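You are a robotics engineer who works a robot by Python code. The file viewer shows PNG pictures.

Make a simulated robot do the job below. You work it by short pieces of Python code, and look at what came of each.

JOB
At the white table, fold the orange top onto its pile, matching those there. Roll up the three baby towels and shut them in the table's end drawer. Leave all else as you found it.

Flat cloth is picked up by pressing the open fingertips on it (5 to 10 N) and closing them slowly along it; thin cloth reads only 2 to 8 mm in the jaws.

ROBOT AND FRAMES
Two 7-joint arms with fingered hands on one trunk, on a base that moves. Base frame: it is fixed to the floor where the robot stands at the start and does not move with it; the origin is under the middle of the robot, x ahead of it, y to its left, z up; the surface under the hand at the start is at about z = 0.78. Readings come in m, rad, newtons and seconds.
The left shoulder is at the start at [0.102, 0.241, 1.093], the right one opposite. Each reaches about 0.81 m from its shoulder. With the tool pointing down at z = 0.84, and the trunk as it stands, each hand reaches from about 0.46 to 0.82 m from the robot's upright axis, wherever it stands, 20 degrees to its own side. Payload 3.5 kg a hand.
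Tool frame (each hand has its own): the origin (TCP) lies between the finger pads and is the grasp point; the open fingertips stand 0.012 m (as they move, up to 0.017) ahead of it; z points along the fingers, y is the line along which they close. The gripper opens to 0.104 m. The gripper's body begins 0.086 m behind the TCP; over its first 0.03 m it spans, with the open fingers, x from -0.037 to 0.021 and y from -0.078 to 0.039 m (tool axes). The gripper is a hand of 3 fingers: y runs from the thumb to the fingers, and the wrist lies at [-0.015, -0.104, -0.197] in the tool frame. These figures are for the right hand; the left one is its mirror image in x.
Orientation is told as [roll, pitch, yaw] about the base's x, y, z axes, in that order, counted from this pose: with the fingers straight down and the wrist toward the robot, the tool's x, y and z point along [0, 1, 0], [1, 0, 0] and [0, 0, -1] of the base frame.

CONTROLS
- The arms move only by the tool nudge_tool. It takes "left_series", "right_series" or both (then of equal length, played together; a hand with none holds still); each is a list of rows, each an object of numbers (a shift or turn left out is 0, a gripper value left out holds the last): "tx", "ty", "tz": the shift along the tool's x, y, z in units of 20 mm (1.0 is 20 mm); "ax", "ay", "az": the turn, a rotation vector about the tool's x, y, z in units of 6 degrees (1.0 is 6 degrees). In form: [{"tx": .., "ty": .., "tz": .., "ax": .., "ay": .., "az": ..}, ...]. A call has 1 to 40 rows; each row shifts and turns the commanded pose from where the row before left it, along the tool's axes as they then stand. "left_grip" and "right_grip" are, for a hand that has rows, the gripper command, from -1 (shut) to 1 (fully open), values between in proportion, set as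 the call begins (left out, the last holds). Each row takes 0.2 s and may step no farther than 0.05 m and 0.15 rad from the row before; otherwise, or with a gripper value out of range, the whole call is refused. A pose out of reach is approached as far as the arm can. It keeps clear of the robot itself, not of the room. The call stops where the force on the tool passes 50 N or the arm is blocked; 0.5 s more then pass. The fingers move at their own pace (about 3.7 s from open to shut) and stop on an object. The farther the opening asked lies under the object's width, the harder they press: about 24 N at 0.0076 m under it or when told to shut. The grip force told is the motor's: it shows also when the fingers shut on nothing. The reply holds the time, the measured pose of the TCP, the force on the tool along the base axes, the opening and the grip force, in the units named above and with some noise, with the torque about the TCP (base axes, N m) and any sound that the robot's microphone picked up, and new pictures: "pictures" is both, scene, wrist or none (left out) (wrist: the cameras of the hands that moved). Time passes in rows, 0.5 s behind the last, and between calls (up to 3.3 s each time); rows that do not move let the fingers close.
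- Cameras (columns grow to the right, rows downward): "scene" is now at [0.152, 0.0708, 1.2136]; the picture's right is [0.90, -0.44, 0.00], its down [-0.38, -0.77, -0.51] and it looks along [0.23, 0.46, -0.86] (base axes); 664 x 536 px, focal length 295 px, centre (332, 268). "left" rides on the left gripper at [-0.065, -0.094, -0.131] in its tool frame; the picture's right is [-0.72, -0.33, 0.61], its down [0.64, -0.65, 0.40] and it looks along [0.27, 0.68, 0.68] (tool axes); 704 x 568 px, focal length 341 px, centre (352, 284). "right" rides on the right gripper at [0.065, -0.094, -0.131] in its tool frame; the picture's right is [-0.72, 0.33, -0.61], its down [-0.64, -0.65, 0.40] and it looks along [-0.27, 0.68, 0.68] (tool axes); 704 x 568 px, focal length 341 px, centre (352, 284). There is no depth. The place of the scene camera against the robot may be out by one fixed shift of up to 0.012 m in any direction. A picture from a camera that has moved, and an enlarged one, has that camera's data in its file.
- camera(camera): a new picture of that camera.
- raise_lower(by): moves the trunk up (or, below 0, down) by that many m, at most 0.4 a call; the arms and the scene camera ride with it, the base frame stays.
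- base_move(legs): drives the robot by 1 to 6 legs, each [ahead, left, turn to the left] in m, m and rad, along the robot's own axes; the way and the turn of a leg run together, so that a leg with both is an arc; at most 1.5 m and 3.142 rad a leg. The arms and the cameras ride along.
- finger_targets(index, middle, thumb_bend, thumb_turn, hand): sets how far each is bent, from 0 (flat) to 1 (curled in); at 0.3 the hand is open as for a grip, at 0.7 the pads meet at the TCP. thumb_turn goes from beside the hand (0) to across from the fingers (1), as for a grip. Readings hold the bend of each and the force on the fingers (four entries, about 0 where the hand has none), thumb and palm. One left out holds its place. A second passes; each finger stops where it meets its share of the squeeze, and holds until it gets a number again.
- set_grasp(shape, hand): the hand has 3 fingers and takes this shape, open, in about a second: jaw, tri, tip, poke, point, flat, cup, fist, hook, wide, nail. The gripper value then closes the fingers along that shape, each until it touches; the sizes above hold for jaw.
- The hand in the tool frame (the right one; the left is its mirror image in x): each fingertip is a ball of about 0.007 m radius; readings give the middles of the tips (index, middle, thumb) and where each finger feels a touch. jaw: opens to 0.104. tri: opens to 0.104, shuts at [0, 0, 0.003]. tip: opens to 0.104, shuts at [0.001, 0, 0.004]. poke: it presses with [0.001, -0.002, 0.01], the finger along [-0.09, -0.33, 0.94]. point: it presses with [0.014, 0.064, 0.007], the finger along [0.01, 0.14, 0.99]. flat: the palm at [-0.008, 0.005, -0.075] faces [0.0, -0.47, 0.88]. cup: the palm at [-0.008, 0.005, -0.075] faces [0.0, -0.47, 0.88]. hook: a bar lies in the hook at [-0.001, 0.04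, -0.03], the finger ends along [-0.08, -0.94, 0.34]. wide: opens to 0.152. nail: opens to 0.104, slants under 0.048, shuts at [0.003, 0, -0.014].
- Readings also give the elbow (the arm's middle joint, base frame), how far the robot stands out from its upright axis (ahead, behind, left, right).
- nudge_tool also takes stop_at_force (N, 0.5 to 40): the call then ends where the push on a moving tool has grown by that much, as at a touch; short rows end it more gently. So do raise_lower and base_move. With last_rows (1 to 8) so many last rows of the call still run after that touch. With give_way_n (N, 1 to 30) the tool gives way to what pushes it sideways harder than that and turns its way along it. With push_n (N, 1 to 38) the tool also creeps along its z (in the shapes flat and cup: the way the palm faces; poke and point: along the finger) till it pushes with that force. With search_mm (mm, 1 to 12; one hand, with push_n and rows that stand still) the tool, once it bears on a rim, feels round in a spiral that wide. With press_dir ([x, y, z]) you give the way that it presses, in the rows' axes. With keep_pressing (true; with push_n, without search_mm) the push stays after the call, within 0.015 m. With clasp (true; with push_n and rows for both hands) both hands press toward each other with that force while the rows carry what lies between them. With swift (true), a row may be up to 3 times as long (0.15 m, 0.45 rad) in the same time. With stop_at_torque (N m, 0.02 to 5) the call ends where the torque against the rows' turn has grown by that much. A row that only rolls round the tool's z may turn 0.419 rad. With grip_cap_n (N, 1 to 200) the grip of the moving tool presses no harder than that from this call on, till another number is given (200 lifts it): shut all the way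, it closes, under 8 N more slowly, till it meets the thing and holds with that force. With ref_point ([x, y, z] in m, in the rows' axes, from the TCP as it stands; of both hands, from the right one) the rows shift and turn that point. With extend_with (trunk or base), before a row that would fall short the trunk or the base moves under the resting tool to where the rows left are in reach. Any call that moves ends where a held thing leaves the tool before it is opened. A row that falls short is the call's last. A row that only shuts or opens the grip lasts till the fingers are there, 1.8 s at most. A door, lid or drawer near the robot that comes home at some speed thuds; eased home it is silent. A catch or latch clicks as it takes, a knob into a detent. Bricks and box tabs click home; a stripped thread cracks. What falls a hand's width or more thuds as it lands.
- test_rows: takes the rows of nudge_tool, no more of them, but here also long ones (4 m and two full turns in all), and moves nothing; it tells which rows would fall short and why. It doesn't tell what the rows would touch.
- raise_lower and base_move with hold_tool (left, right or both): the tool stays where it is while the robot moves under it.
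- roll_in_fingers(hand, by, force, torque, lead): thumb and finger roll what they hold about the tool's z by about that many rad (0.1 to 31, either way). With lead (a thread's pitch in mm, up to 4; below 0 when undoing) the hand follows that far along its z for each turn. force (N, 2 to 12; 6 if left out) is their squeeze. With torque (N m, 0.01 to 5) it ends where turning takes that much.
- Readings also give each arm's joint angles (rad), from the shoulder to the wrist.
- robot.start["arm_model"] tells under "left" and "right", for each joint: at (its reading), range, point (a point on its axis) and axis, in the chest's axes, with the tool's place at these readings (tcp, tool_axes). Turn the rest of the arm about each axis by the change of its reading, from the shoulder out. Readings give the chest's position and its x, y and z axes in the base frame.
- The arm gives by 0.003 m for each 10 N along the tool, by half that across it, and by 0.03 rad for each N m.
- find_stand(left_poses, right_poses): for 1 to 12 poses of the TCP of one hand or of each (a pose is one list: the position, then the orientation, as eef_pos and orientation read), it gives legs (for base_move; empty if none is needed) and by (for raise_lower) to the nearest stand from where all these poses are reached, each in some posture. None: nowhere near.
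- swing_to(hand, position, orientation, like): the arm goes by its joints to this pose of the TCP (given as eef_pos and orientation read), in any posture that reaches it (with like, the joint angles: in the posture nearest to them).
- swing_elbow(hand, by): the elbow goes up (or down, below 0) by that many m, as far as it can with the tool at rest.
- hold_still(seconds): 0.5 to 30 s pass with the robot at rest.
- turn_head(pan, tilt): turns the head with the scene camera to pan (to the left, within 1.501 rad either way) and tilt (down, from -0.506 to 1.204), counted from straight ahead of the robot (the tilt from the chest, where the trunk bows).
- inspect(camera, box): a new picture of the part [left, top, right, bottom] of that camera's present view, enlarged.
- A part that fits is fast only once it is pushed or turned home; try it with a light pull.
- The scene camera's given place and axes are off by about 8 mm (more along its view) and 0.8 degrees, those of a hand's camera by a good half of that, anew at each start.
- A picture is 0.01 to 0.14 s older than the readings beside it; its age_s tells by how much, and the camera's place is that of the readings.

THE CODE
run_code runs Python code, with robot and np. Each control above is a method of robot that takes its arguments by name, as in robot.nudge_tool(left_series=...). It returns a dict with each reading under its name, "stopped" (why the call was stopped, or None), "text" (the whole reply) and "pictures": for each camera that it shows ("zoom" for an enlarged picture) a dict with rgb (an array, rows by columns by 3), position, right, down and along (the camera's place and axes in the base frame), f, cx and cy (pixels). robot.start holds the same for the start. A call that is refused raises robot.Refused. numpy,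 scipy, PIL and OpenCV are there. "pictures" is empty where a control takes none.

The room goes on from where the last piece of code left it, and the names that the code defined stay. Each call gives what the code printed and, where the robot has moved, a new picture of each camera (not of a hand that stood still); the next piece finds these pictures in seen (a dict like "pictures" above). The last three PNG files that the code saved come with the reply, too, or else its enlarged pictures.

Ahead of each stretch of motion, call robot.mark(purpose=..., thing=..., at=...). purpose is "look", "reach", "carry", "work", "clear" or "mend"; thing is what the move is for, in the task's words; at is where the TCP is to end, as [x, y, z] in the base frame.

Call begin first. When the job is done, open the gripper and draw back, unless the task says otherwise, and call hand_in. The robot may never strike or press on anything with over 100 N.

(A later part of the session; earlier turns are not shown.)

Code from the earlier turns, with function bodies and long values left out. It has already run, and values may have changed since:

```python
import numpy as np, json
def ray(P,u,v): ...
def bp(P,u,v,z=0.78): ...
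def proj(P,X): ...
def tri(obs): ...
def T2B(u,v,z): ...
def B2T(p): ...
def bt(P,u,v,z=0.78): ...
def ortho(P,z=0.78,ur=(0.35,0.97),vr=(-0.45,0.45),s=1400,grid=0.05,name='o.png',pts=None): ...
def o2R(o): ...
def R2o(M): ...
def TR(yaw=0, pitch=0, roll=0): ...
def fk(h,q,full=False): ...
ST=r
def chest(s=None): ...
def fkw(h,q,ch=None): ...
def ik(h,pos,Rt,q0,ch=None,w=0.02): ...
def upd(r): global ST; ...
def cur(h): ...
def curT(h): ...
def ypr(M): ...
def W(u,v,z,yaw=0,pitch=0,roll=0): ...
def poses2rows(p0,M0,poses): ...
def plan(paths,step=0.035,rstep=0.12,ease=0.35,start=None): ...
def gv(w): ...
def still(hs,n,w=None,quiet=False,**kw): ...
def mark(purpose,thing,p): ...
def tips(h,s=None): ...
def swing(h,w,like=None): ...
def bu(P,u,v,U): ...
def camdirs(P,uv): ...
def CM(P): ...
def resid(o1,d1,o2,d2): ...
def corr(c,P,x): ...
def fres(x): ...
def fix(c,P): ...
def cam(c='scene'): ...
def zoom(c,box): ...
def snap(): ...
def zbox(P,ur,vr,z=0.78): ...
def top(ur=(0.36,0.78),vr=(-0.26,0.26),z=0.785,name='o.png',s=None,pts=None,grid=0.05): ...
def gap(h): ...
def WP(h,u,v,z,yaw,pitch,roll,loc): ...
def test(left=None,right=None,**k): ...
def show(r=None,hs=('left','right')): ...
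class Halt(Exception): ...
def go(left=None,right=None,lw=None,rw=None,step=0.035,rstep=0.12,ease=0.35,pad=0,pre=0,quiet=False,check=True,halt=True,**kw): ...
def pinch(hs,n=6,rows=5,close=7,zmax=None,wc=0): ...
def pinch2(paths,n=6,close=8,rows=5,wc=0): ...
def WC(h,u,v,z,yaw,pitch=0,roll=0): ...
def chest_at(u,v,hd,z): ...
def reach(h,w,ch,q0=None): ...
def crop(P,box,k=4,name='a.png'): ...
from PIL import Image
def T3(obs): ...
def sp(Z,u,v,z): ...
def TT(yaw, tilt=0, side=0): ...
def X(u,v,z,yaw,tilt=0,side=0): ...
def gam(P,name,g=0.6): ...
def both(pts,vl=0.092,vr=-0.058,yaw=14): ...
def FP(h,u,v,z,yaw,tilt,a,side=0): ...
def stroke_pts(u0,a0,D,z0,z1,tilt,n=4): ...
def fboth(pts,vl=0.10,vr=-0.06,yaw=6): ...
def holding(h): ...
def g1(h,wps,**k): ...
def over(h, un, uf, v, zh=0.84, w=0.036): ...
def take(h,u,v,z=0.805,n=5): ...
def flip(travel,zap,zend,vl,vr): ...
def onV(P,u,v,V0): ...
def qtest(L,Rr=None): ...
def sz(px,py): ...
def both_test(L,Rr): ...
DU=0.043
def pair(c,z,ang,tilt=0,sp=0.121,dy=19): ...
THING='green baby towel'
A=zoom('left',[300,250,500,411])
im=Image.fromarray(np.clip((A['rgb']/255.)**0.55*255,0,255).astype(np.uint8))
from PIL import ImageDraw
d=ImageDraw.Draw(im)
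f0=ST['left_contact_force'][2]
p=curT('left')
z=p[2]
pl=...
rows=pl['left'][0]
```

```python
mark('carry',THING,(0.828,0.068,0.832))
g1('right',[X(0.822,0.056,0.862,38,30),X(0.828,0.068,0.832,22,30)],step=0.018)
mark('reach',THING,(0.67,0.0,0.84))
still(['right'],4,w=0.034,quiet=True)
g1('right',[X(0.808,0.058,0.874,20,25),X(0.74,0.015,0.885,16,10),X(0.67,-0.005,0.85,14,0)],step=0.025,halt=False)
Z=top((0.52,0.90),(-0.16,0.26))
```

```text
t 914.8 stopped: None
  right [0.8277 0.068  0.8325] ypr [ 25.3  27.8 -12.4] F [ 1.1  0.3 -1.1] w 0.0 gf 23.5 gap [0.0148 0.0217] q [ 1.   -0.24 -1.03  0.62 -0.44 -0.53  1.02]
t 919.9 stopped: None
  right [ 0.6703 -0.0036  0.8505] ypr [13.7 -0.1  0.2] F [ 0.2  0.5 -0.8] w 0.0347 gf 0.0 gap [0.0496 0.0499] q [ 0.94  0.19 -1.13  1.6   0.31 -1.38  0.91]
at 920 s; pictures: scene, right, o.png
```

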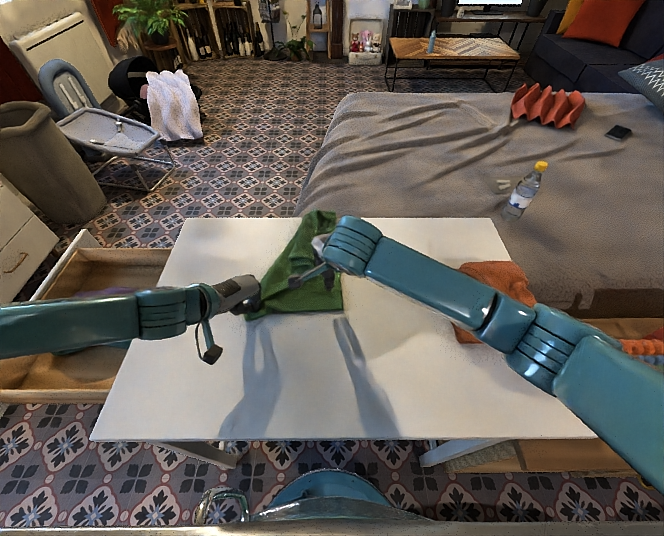

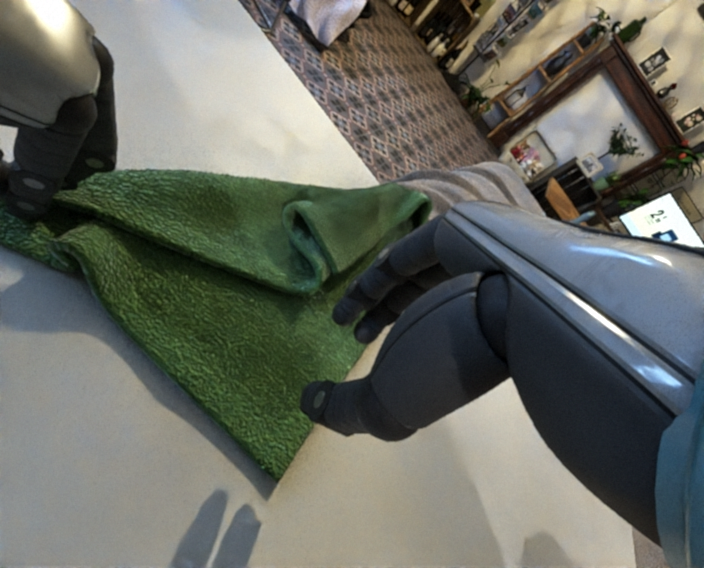

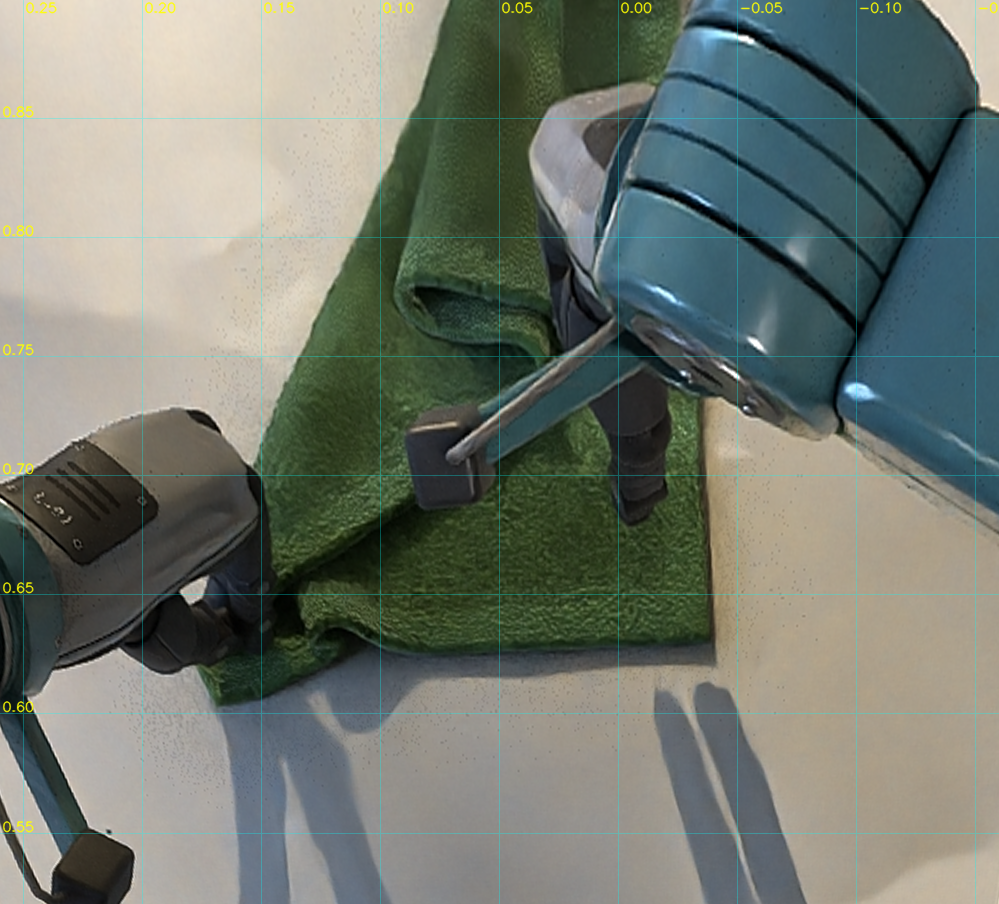

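```python
mark('reach',THING,(0.666,0.008,0.797))
g1('right',[X(0.667,0.006,0.818,14,0),X(0.666,0.007,0.798,14,0)],step=0.018,quiet=True)
pinch2({'right':(0,0)},n=5,close=6,rows=4)
print(holding('right'))
if holding('right'):
    mark('work',THING,(0.655,-0.034,0.802))
    g1('right',[X(0.662,-0.008,0.803,14,0),X(0.652,-0.034,0.802,14,0)],step=0.01)
Z=top((0.52,0.90),(-0.16,0.26))
A=zoom('right',[0,100,330,366]);gam(A,'a.png',0.65)
```

```text
t 926.2 stopped: None
  right [0.6662 0.0081 0.7951] ypr [14.3  0.1 -0.1] F [-0.7  1.   6. ] w 0.0 gf 23.5 gap [0.0157 0.0172] q [ 0.86  0.15 -1.17  1.46  0.22 -1.24  0.92]
  z pressed [0.7943] f [6.4]
True
t 927.8 stopped: None
  right [ 0.6515 -0.0336  0.799 ] ypr [13.8  0.1  0. ] F [ 0.4  4.2 -0.7] w 0.0 gf 24.6 gap [0.0157 0.0172] q [ 0.82  0.29 -1.14  1.64  0.24 -1.27  0.92]
at 928 s; pictures: scene, right, o.png, a.png
```

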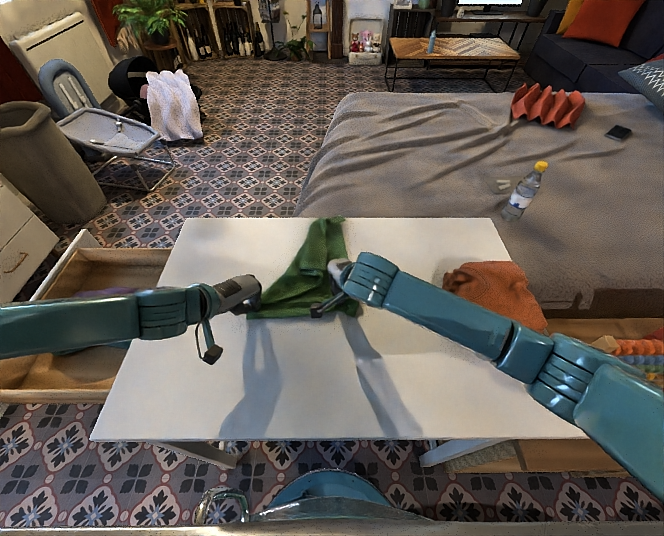

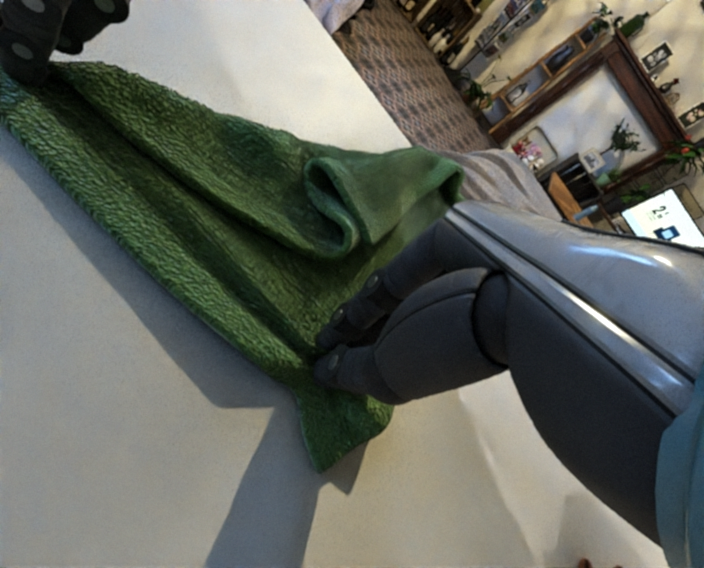

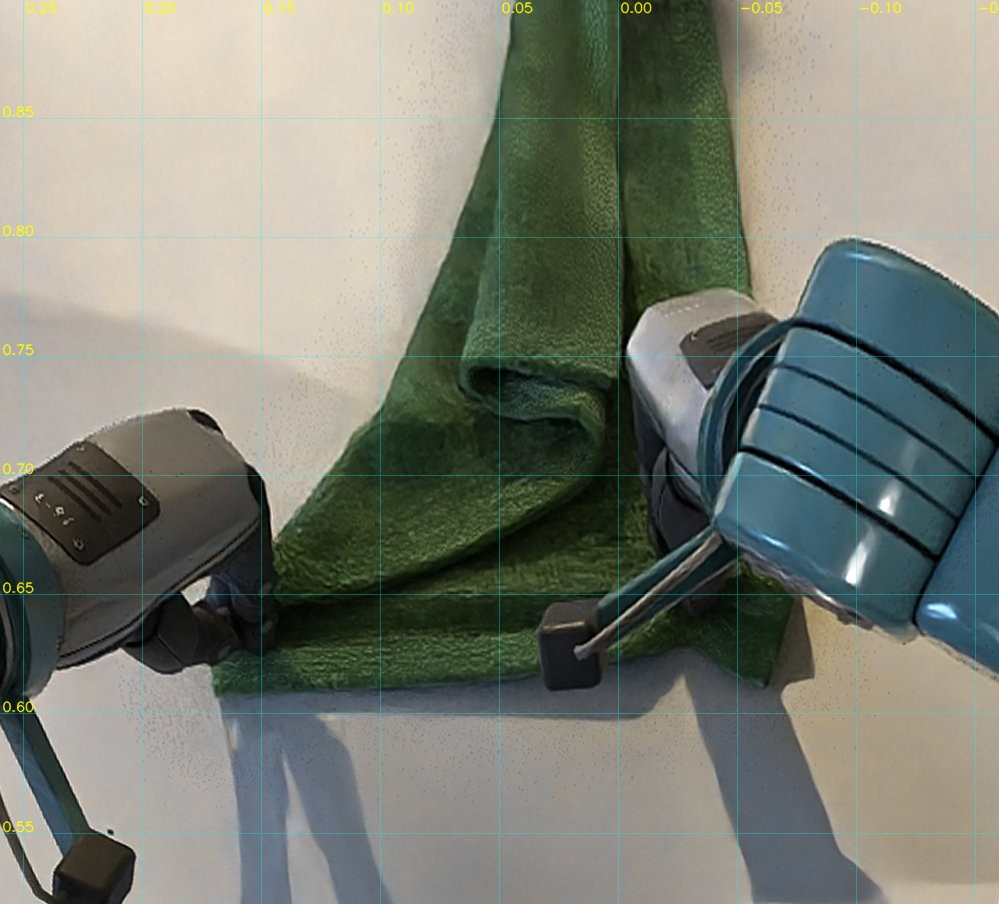

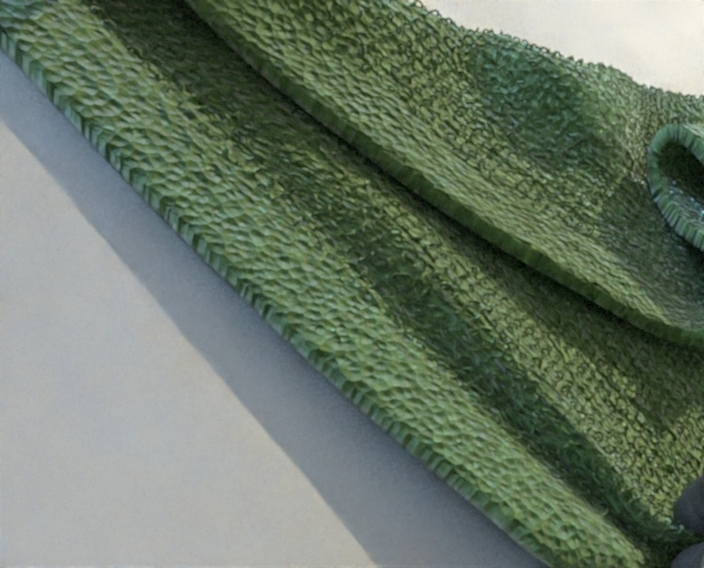

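```python
print([B2T(np.array(t)).round(4) for t in ST['left_fingertips']] if 'left_fingertips' in ST else [k for k in ST if 'left' in k])
A=zoom('left',[270,220,530,430]);gam(A,'a.png',0.55)
Z=top((0.58,0.74),(0.04,0.22),grid=0.02)
B=zoom('right',[0,0,200,161]);gam(B,'b.png',0.55)
print(ST['left_contact_force'])
```

```text
[array([-0.0046,  0.0047,  0.0041]), array([ 0.0095, -0.0043,  0.0027]), array([ 0.0004, -0.002 ,  0.001 ])]
[-0.9, -2.9, 3.1]
at 928 s; pictures: a.png, o.png, b.png
```

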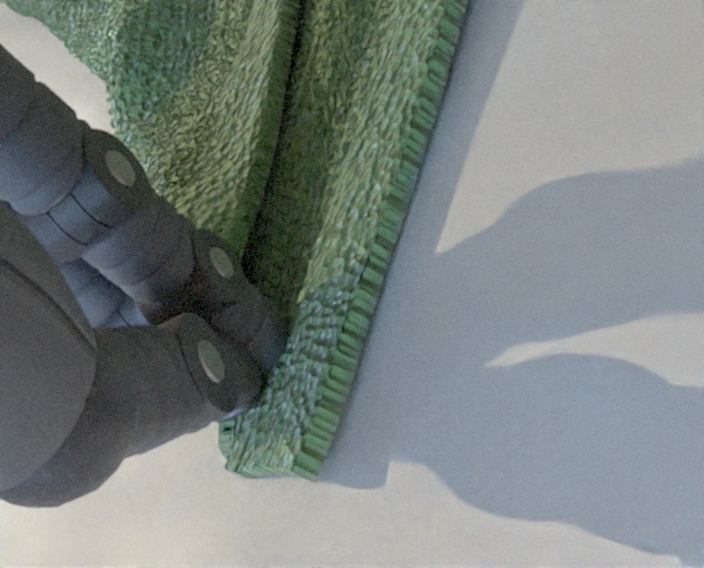

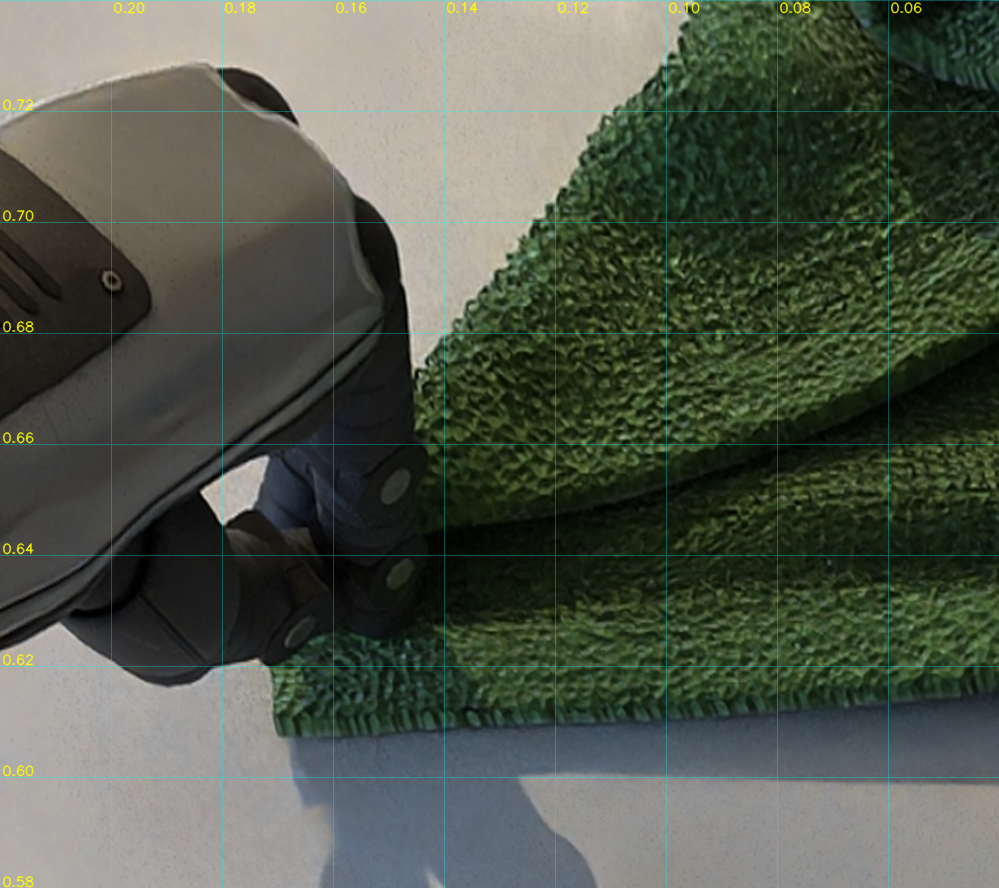

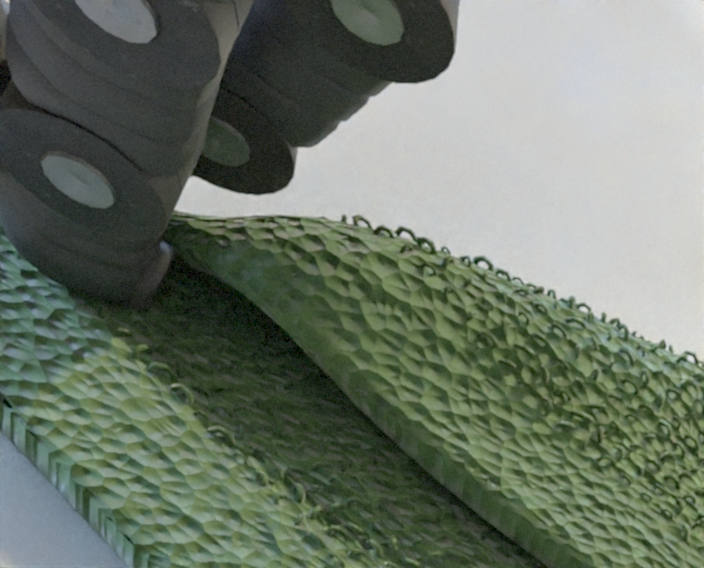

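```python
print(np.array([B2T(t) for t in tips('left')]).round(4))
mark('reach',THING,(0.645,0.126,0.796))
L=[X(0.627,0.152,0.802,-34,9),X(0.623,0.138,0.802,-24,5),X(0.624,0.131,0.7965,-17,3)]
Rr=[X(0.652,-0.031,0.799,14,0),X(0.652,-0.029,0.798,14,0),X(0.652,-0.028,0.797,14,0)]
go(L,Rr,step=0.008,quiet=True)
still(['left'],3,push_n=3.0)
p,M=cur('left');d=M[:,1].copy();d[2]=0;d/=np.linalg.norm(d)
rows=poses2rows(p,M,[(p+d*0.021*(k+1)/7,M) for k in range(7)])+[{'tx':0.0}]
r=upd(robot.nudge_tool(left_series=rows,left_grip=gv(0.034),push_n=2.5));show(r,('left',))
print(np.array([B2T(t) for t in tips('left')]).round(4))
A=zoom('left',[240,200,520,426]);gam(A,'a.png',0.55)
Z=top((0.58,0.74),(0.04,0.22),grid=0.02)
B=zoom('right',[0,0,260,210]);gam(B,'b.png',0.55)
```

```text
[[0.6279 0.1475 0.7897]
 [0.6357 0.1619 0.7927]
 [0.6285 0.1557 0.793 ]]
t 930.0 stopped: None
  left [0.6247 0.1327 0.7946] ypr [-17.1   2.7   1.1] F [-0.9  0.3  2.5] w 0.0 gf 23.9 gap [0.0089 0.0095] q [ 1.12  0.78 -1.63  1.92  0.32 -0.98  1.24]
t 932.4 stopped: None
  left [0.6447 0.1266 0.7949] ypr [-16.7   2.7   1.1] F [-1.1  0.1  0.6] w 0.0194 gf 3.4 gap [0.0237 0.0288] q [ 1.14  0.74 -1.62  1.85  0.36 -0.96  1.21]
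[[0.6587 0.1162 0.7927]
 [0.6664 0.132  0.7931]
 [0.6379 0.1275 0.7942]]
at 933 s; pictures: scene, right, left, a.png, o.png, b.png
```

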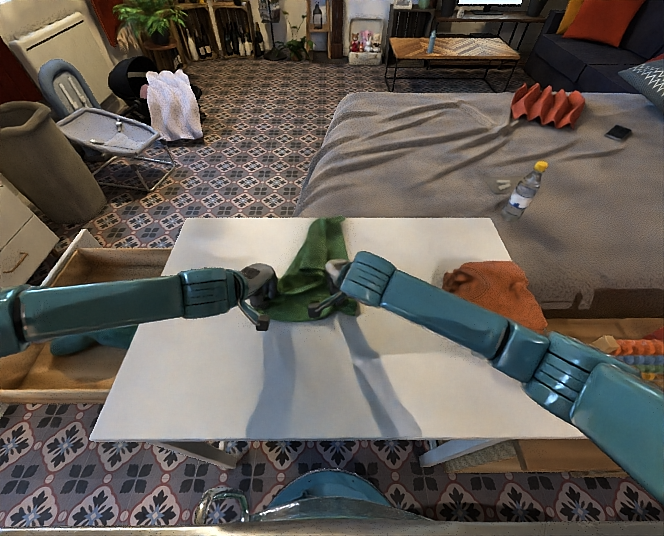

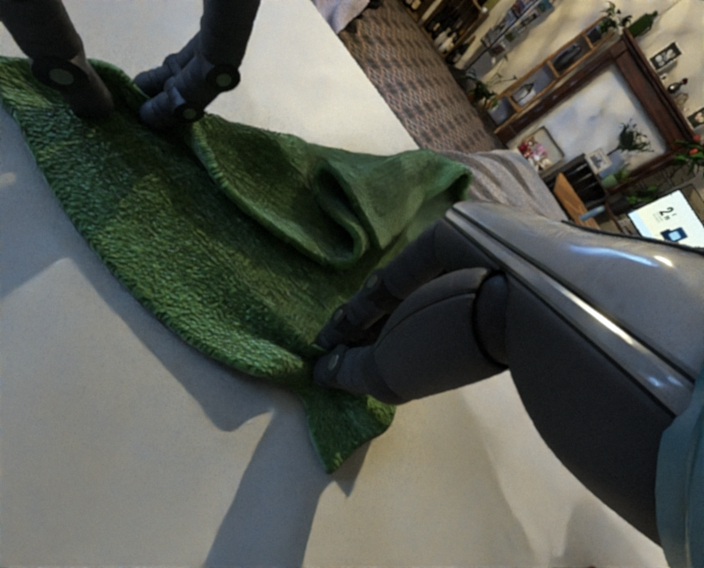

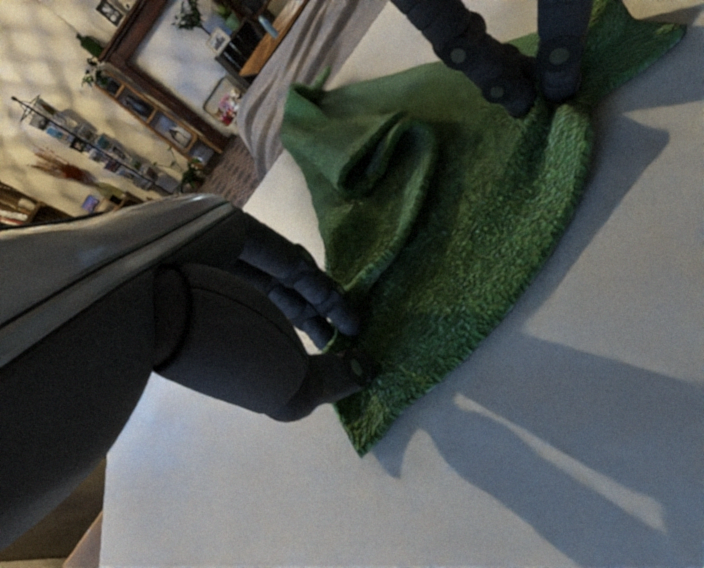

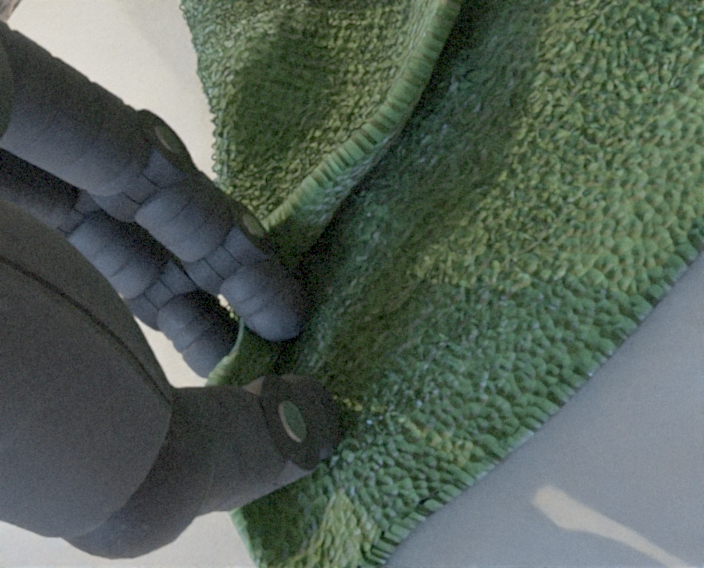

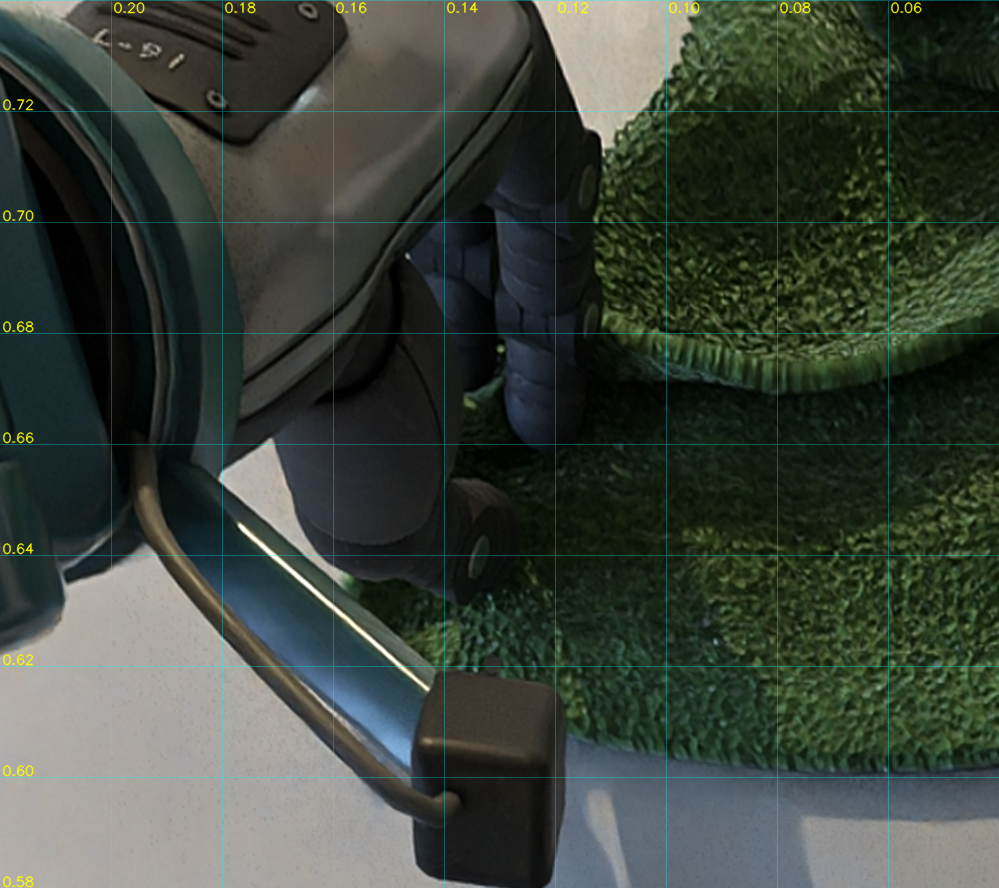

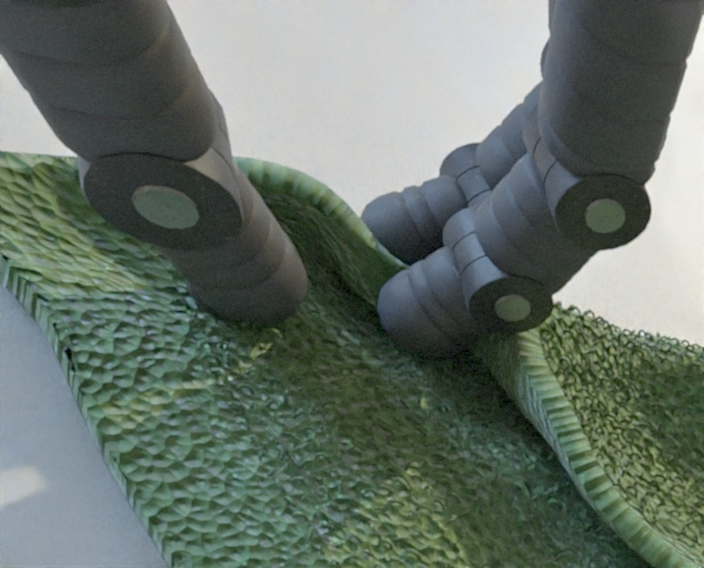

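```python
r=robot.camera(camera='left');upd(r) if 'left_fingertips' in r else None
print(np.array([B2T(t) for t in tips('left')]).round(4),ST['left_contact_force'],gap('left'))
A=zoom('left',[240,250,480,480]);gam(A,'a.png',0.55)
B=zoom('right',[0,0,300,242]);gam(B,'b.png',0.55)
```

```text
[[0.6587 0.1162 0.7927]
 [0.6664 0.132  0.7931]
 [0.6379 0.1275 0.7942]] [-1.0, -0.4, 0.6] [0.0237 0.0288]
at 933 s; pictures: a.png, b.png
```

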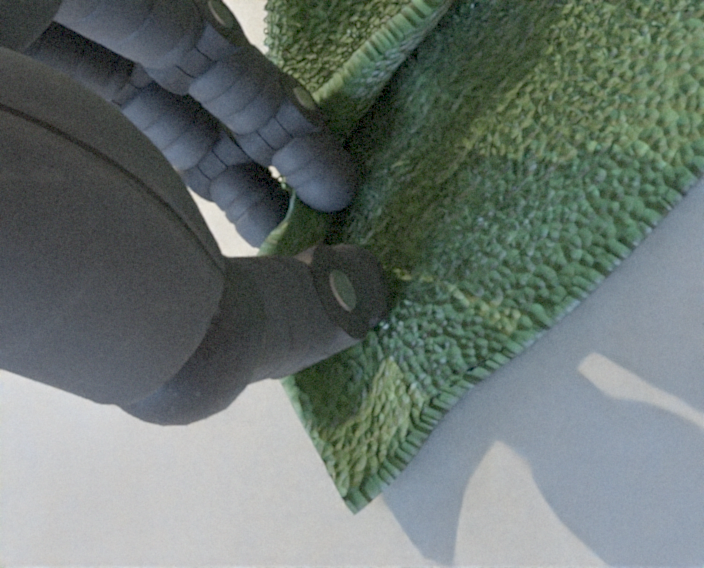

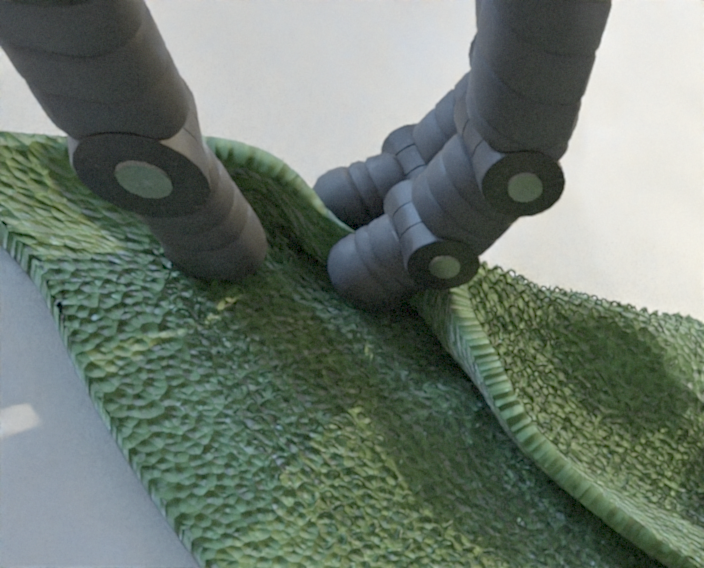

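```python
mark('reach',THING,(0.644,0.106,0.797))
g1('left',[X(0.645,0.125,0.805,-18,2),X(0.642,0.108,0.805,-22,1),X(0.644,0.105,0.7975,-22,1)],lw=0.032,step=0.007)
print(np.array([B2T(t) for t in tips('left')]).round(4))
A=zoom('left',[240,250,480,480]);gam(A,'a.png',0.55)
B=zoom('right',[0,0,300,242]);gam(B,'b.png',0.55)
```

```text
t 934.5 stopped: None
  left [0.6439 0.1051 0.7971] ypr [-21.9   0.8   0.5] F [-1.   0.3  1.5] w 0.0326 gf 0.0 gap [0.0473 0.0486] q [ 1.18  0.69 -1.63  1.82  0.46 -0.92  1.1 ]
[[0.6632 0.0914 0.794 ]
 [0.6701 0.1069 0.7938]
 [0.6221 0.1149 0.7936]]
at 934 s; pictures: scene, left, a.png, b.png
```

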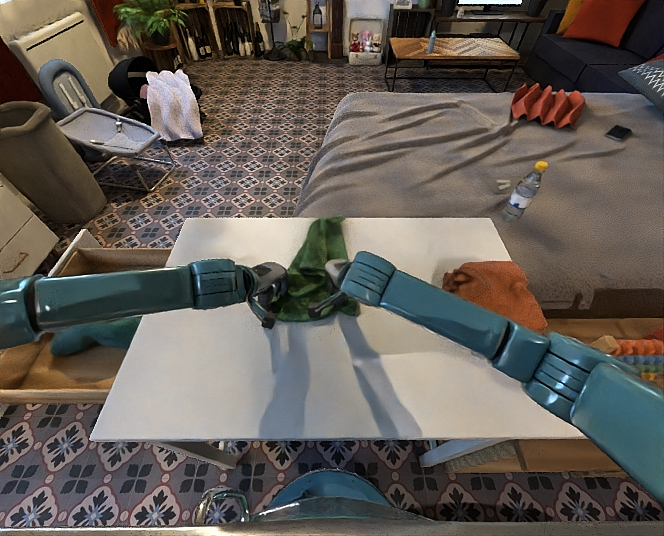

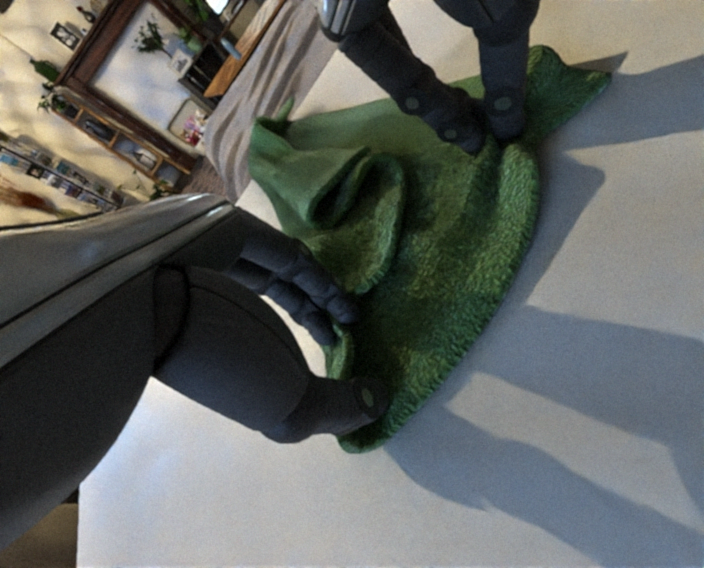

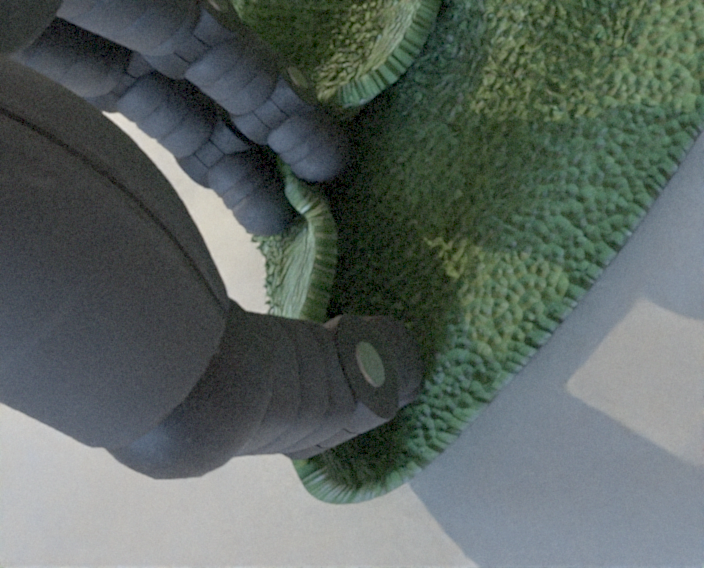

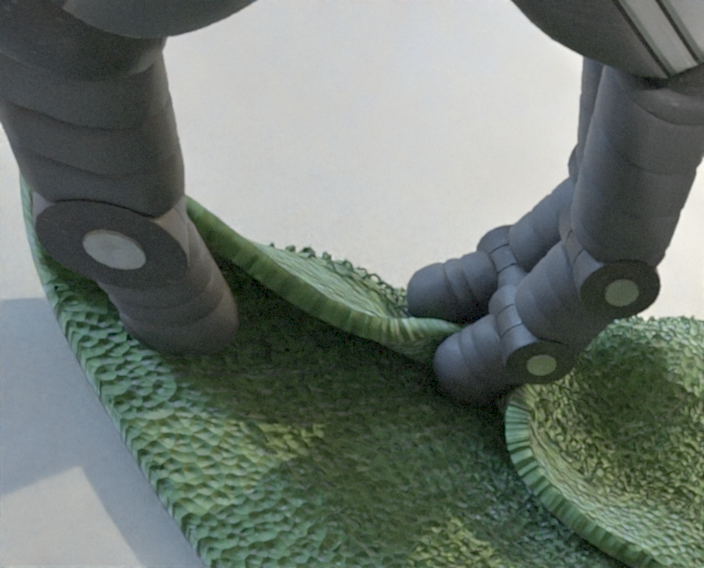

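```python
pinch2({'left':(0,0)},n=5,close=6,rows=3)
print(holding('left'),holding('right'))
A=zoom('left',[240,250,480,480]);gam(A,'a.png',0.55)
if holding('left') and holding('right'):
    mark('work',THING,(0.56,0.07,1.15))
    L=[X(0.64,0.104,0.86,-20,0),X(0.60,0.088,1.04,-17,-4),X(0.56,0.076,1.15,-16,-9),X(0.50,0.074,1.144,-16,-13)]
    Rr=[X(0.644,-0.038,0.86,15,0),X(0.60,-0.058,1.04,15,-4),X(0.56,-0.072,1.15,15,-9),X(0.50,-0.074,1.144,15,-13)]
    go(L,Rr,step=0.028)
    print(holding('left'),holding('right'))
```

```text
t 938.7 stopped: None
  left [0.6447 0.105  0.7953] ypr [-21.9   0.9   0.5] F [-0.8  0.   6.2] w 0.0 gf 24.2 gap [0.0149 0.0185] q [ 1.17  0.69 -1.63  1.81  0.46 -0.92  1.1 ]
  z pressed [0.7953] f [4.1]
True True
t 942.6 stopped: None
  left [0.4995 0.075  1.1417] ypr [-16.6 -12.1  -3.8] F [-0.2 -3.8 -0.6] w 0.0 gf 24.5 gap [0.0149 0.0177] q [ 1.88  0.63 -1.17  2.27  1.6  -1.72  1.38]
  right [ 0.4987 -0.0739  1.1442] ypr [ 15.2 -12.4   3.3] F [ 0.4  5.  -1.1] w 0.0 gf 23.9 gap [0.0157 0.0172] q [ 1.91  0.52 -1.2   2.22  1.59 -1.74  1.46]
True True
at 943 s; pictures: scene, right, left, a.png
```

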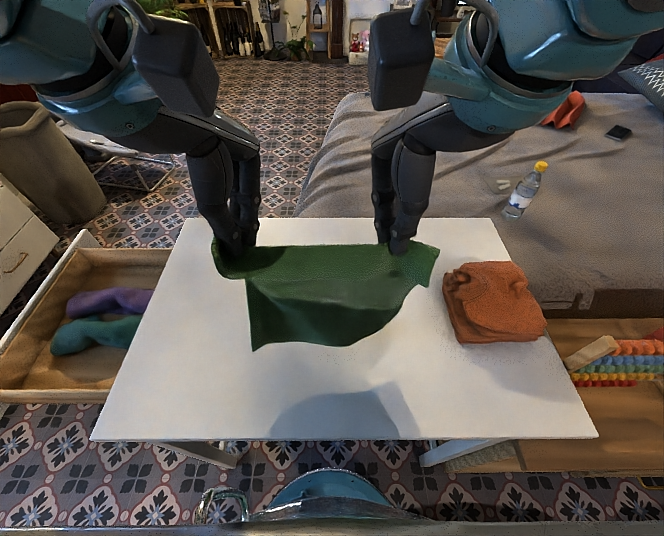

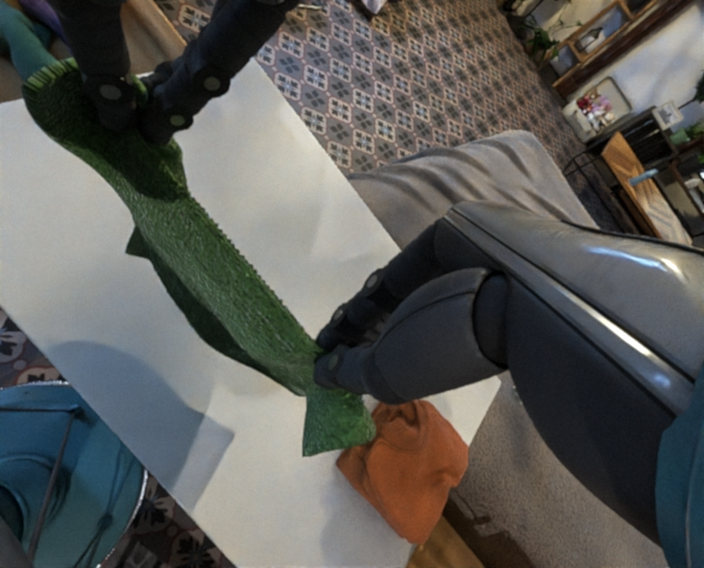

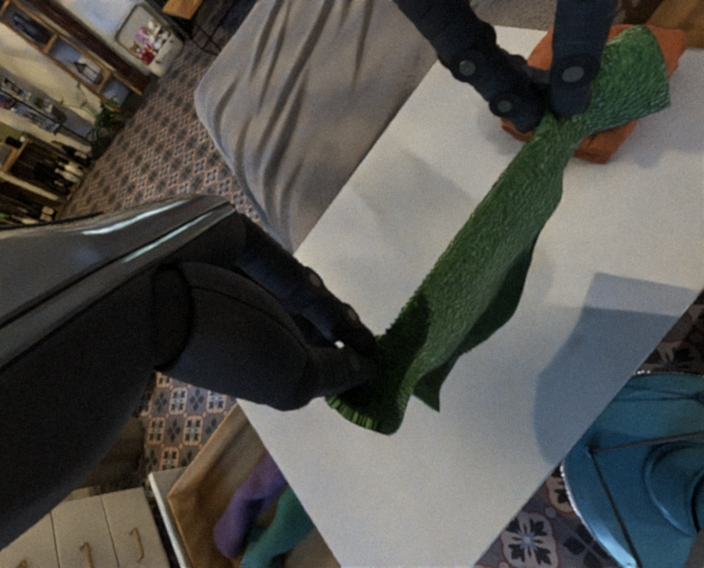

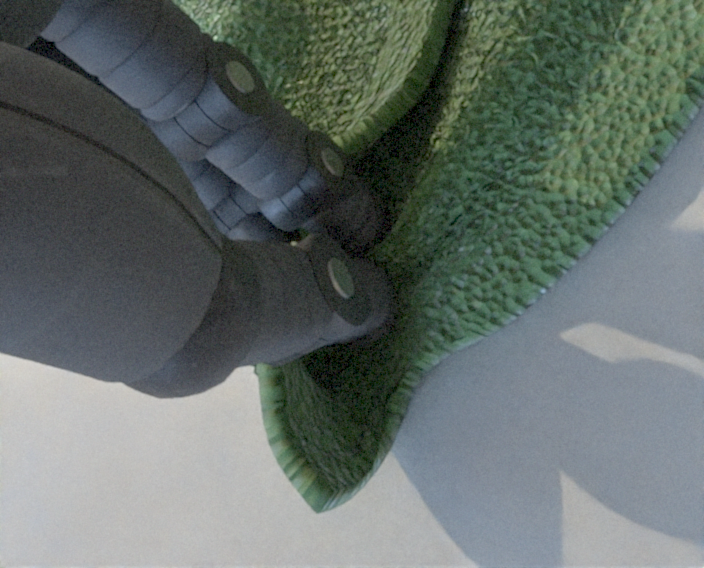

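```python
Z=zoom('scene',[190,200,460,418]);gam(Z,'a.png',0.6)
mark('work',THING,(0.821,0.07,0.834))
pts=[(0.452+DU,1.108,-12),(0.50+DU,1.072,-9),(0.585+DU,1.005,2),(0.70+DU,0.895,20),(0.778+DU,0.834,35)]
L,Rr=both(pts,0.071,-0.073,15)
go(L,Rr,step=0.022)
Z=top((0.48,0.90),(-0.22,0.22))
```

```text
t 953.1 stopped: None
  left [0.8186 0.0722 0.8307] ypr [-18.3  33.   10.5] F [-1.  -0.4 -0.1] w 0.0 gf 24.4 gap [0.0128 0.0173] q [ 1.13  0.37 -1.58  1.25 -0.34 -0.75  1.58]
  right [ 0.8209 -0.0716  0.8323] ypr [ 18.4  33.5 -10.3] F [ 0.6  0.9 -0.8] w 0.0 gf 24.3 gap [0.0163 0.0163] q [ 1.18  0.29 -1.66  1.19 -0.32 -0.78  1.65]
at 953 s; pictures: scene, right, left, a.png, o.png
```

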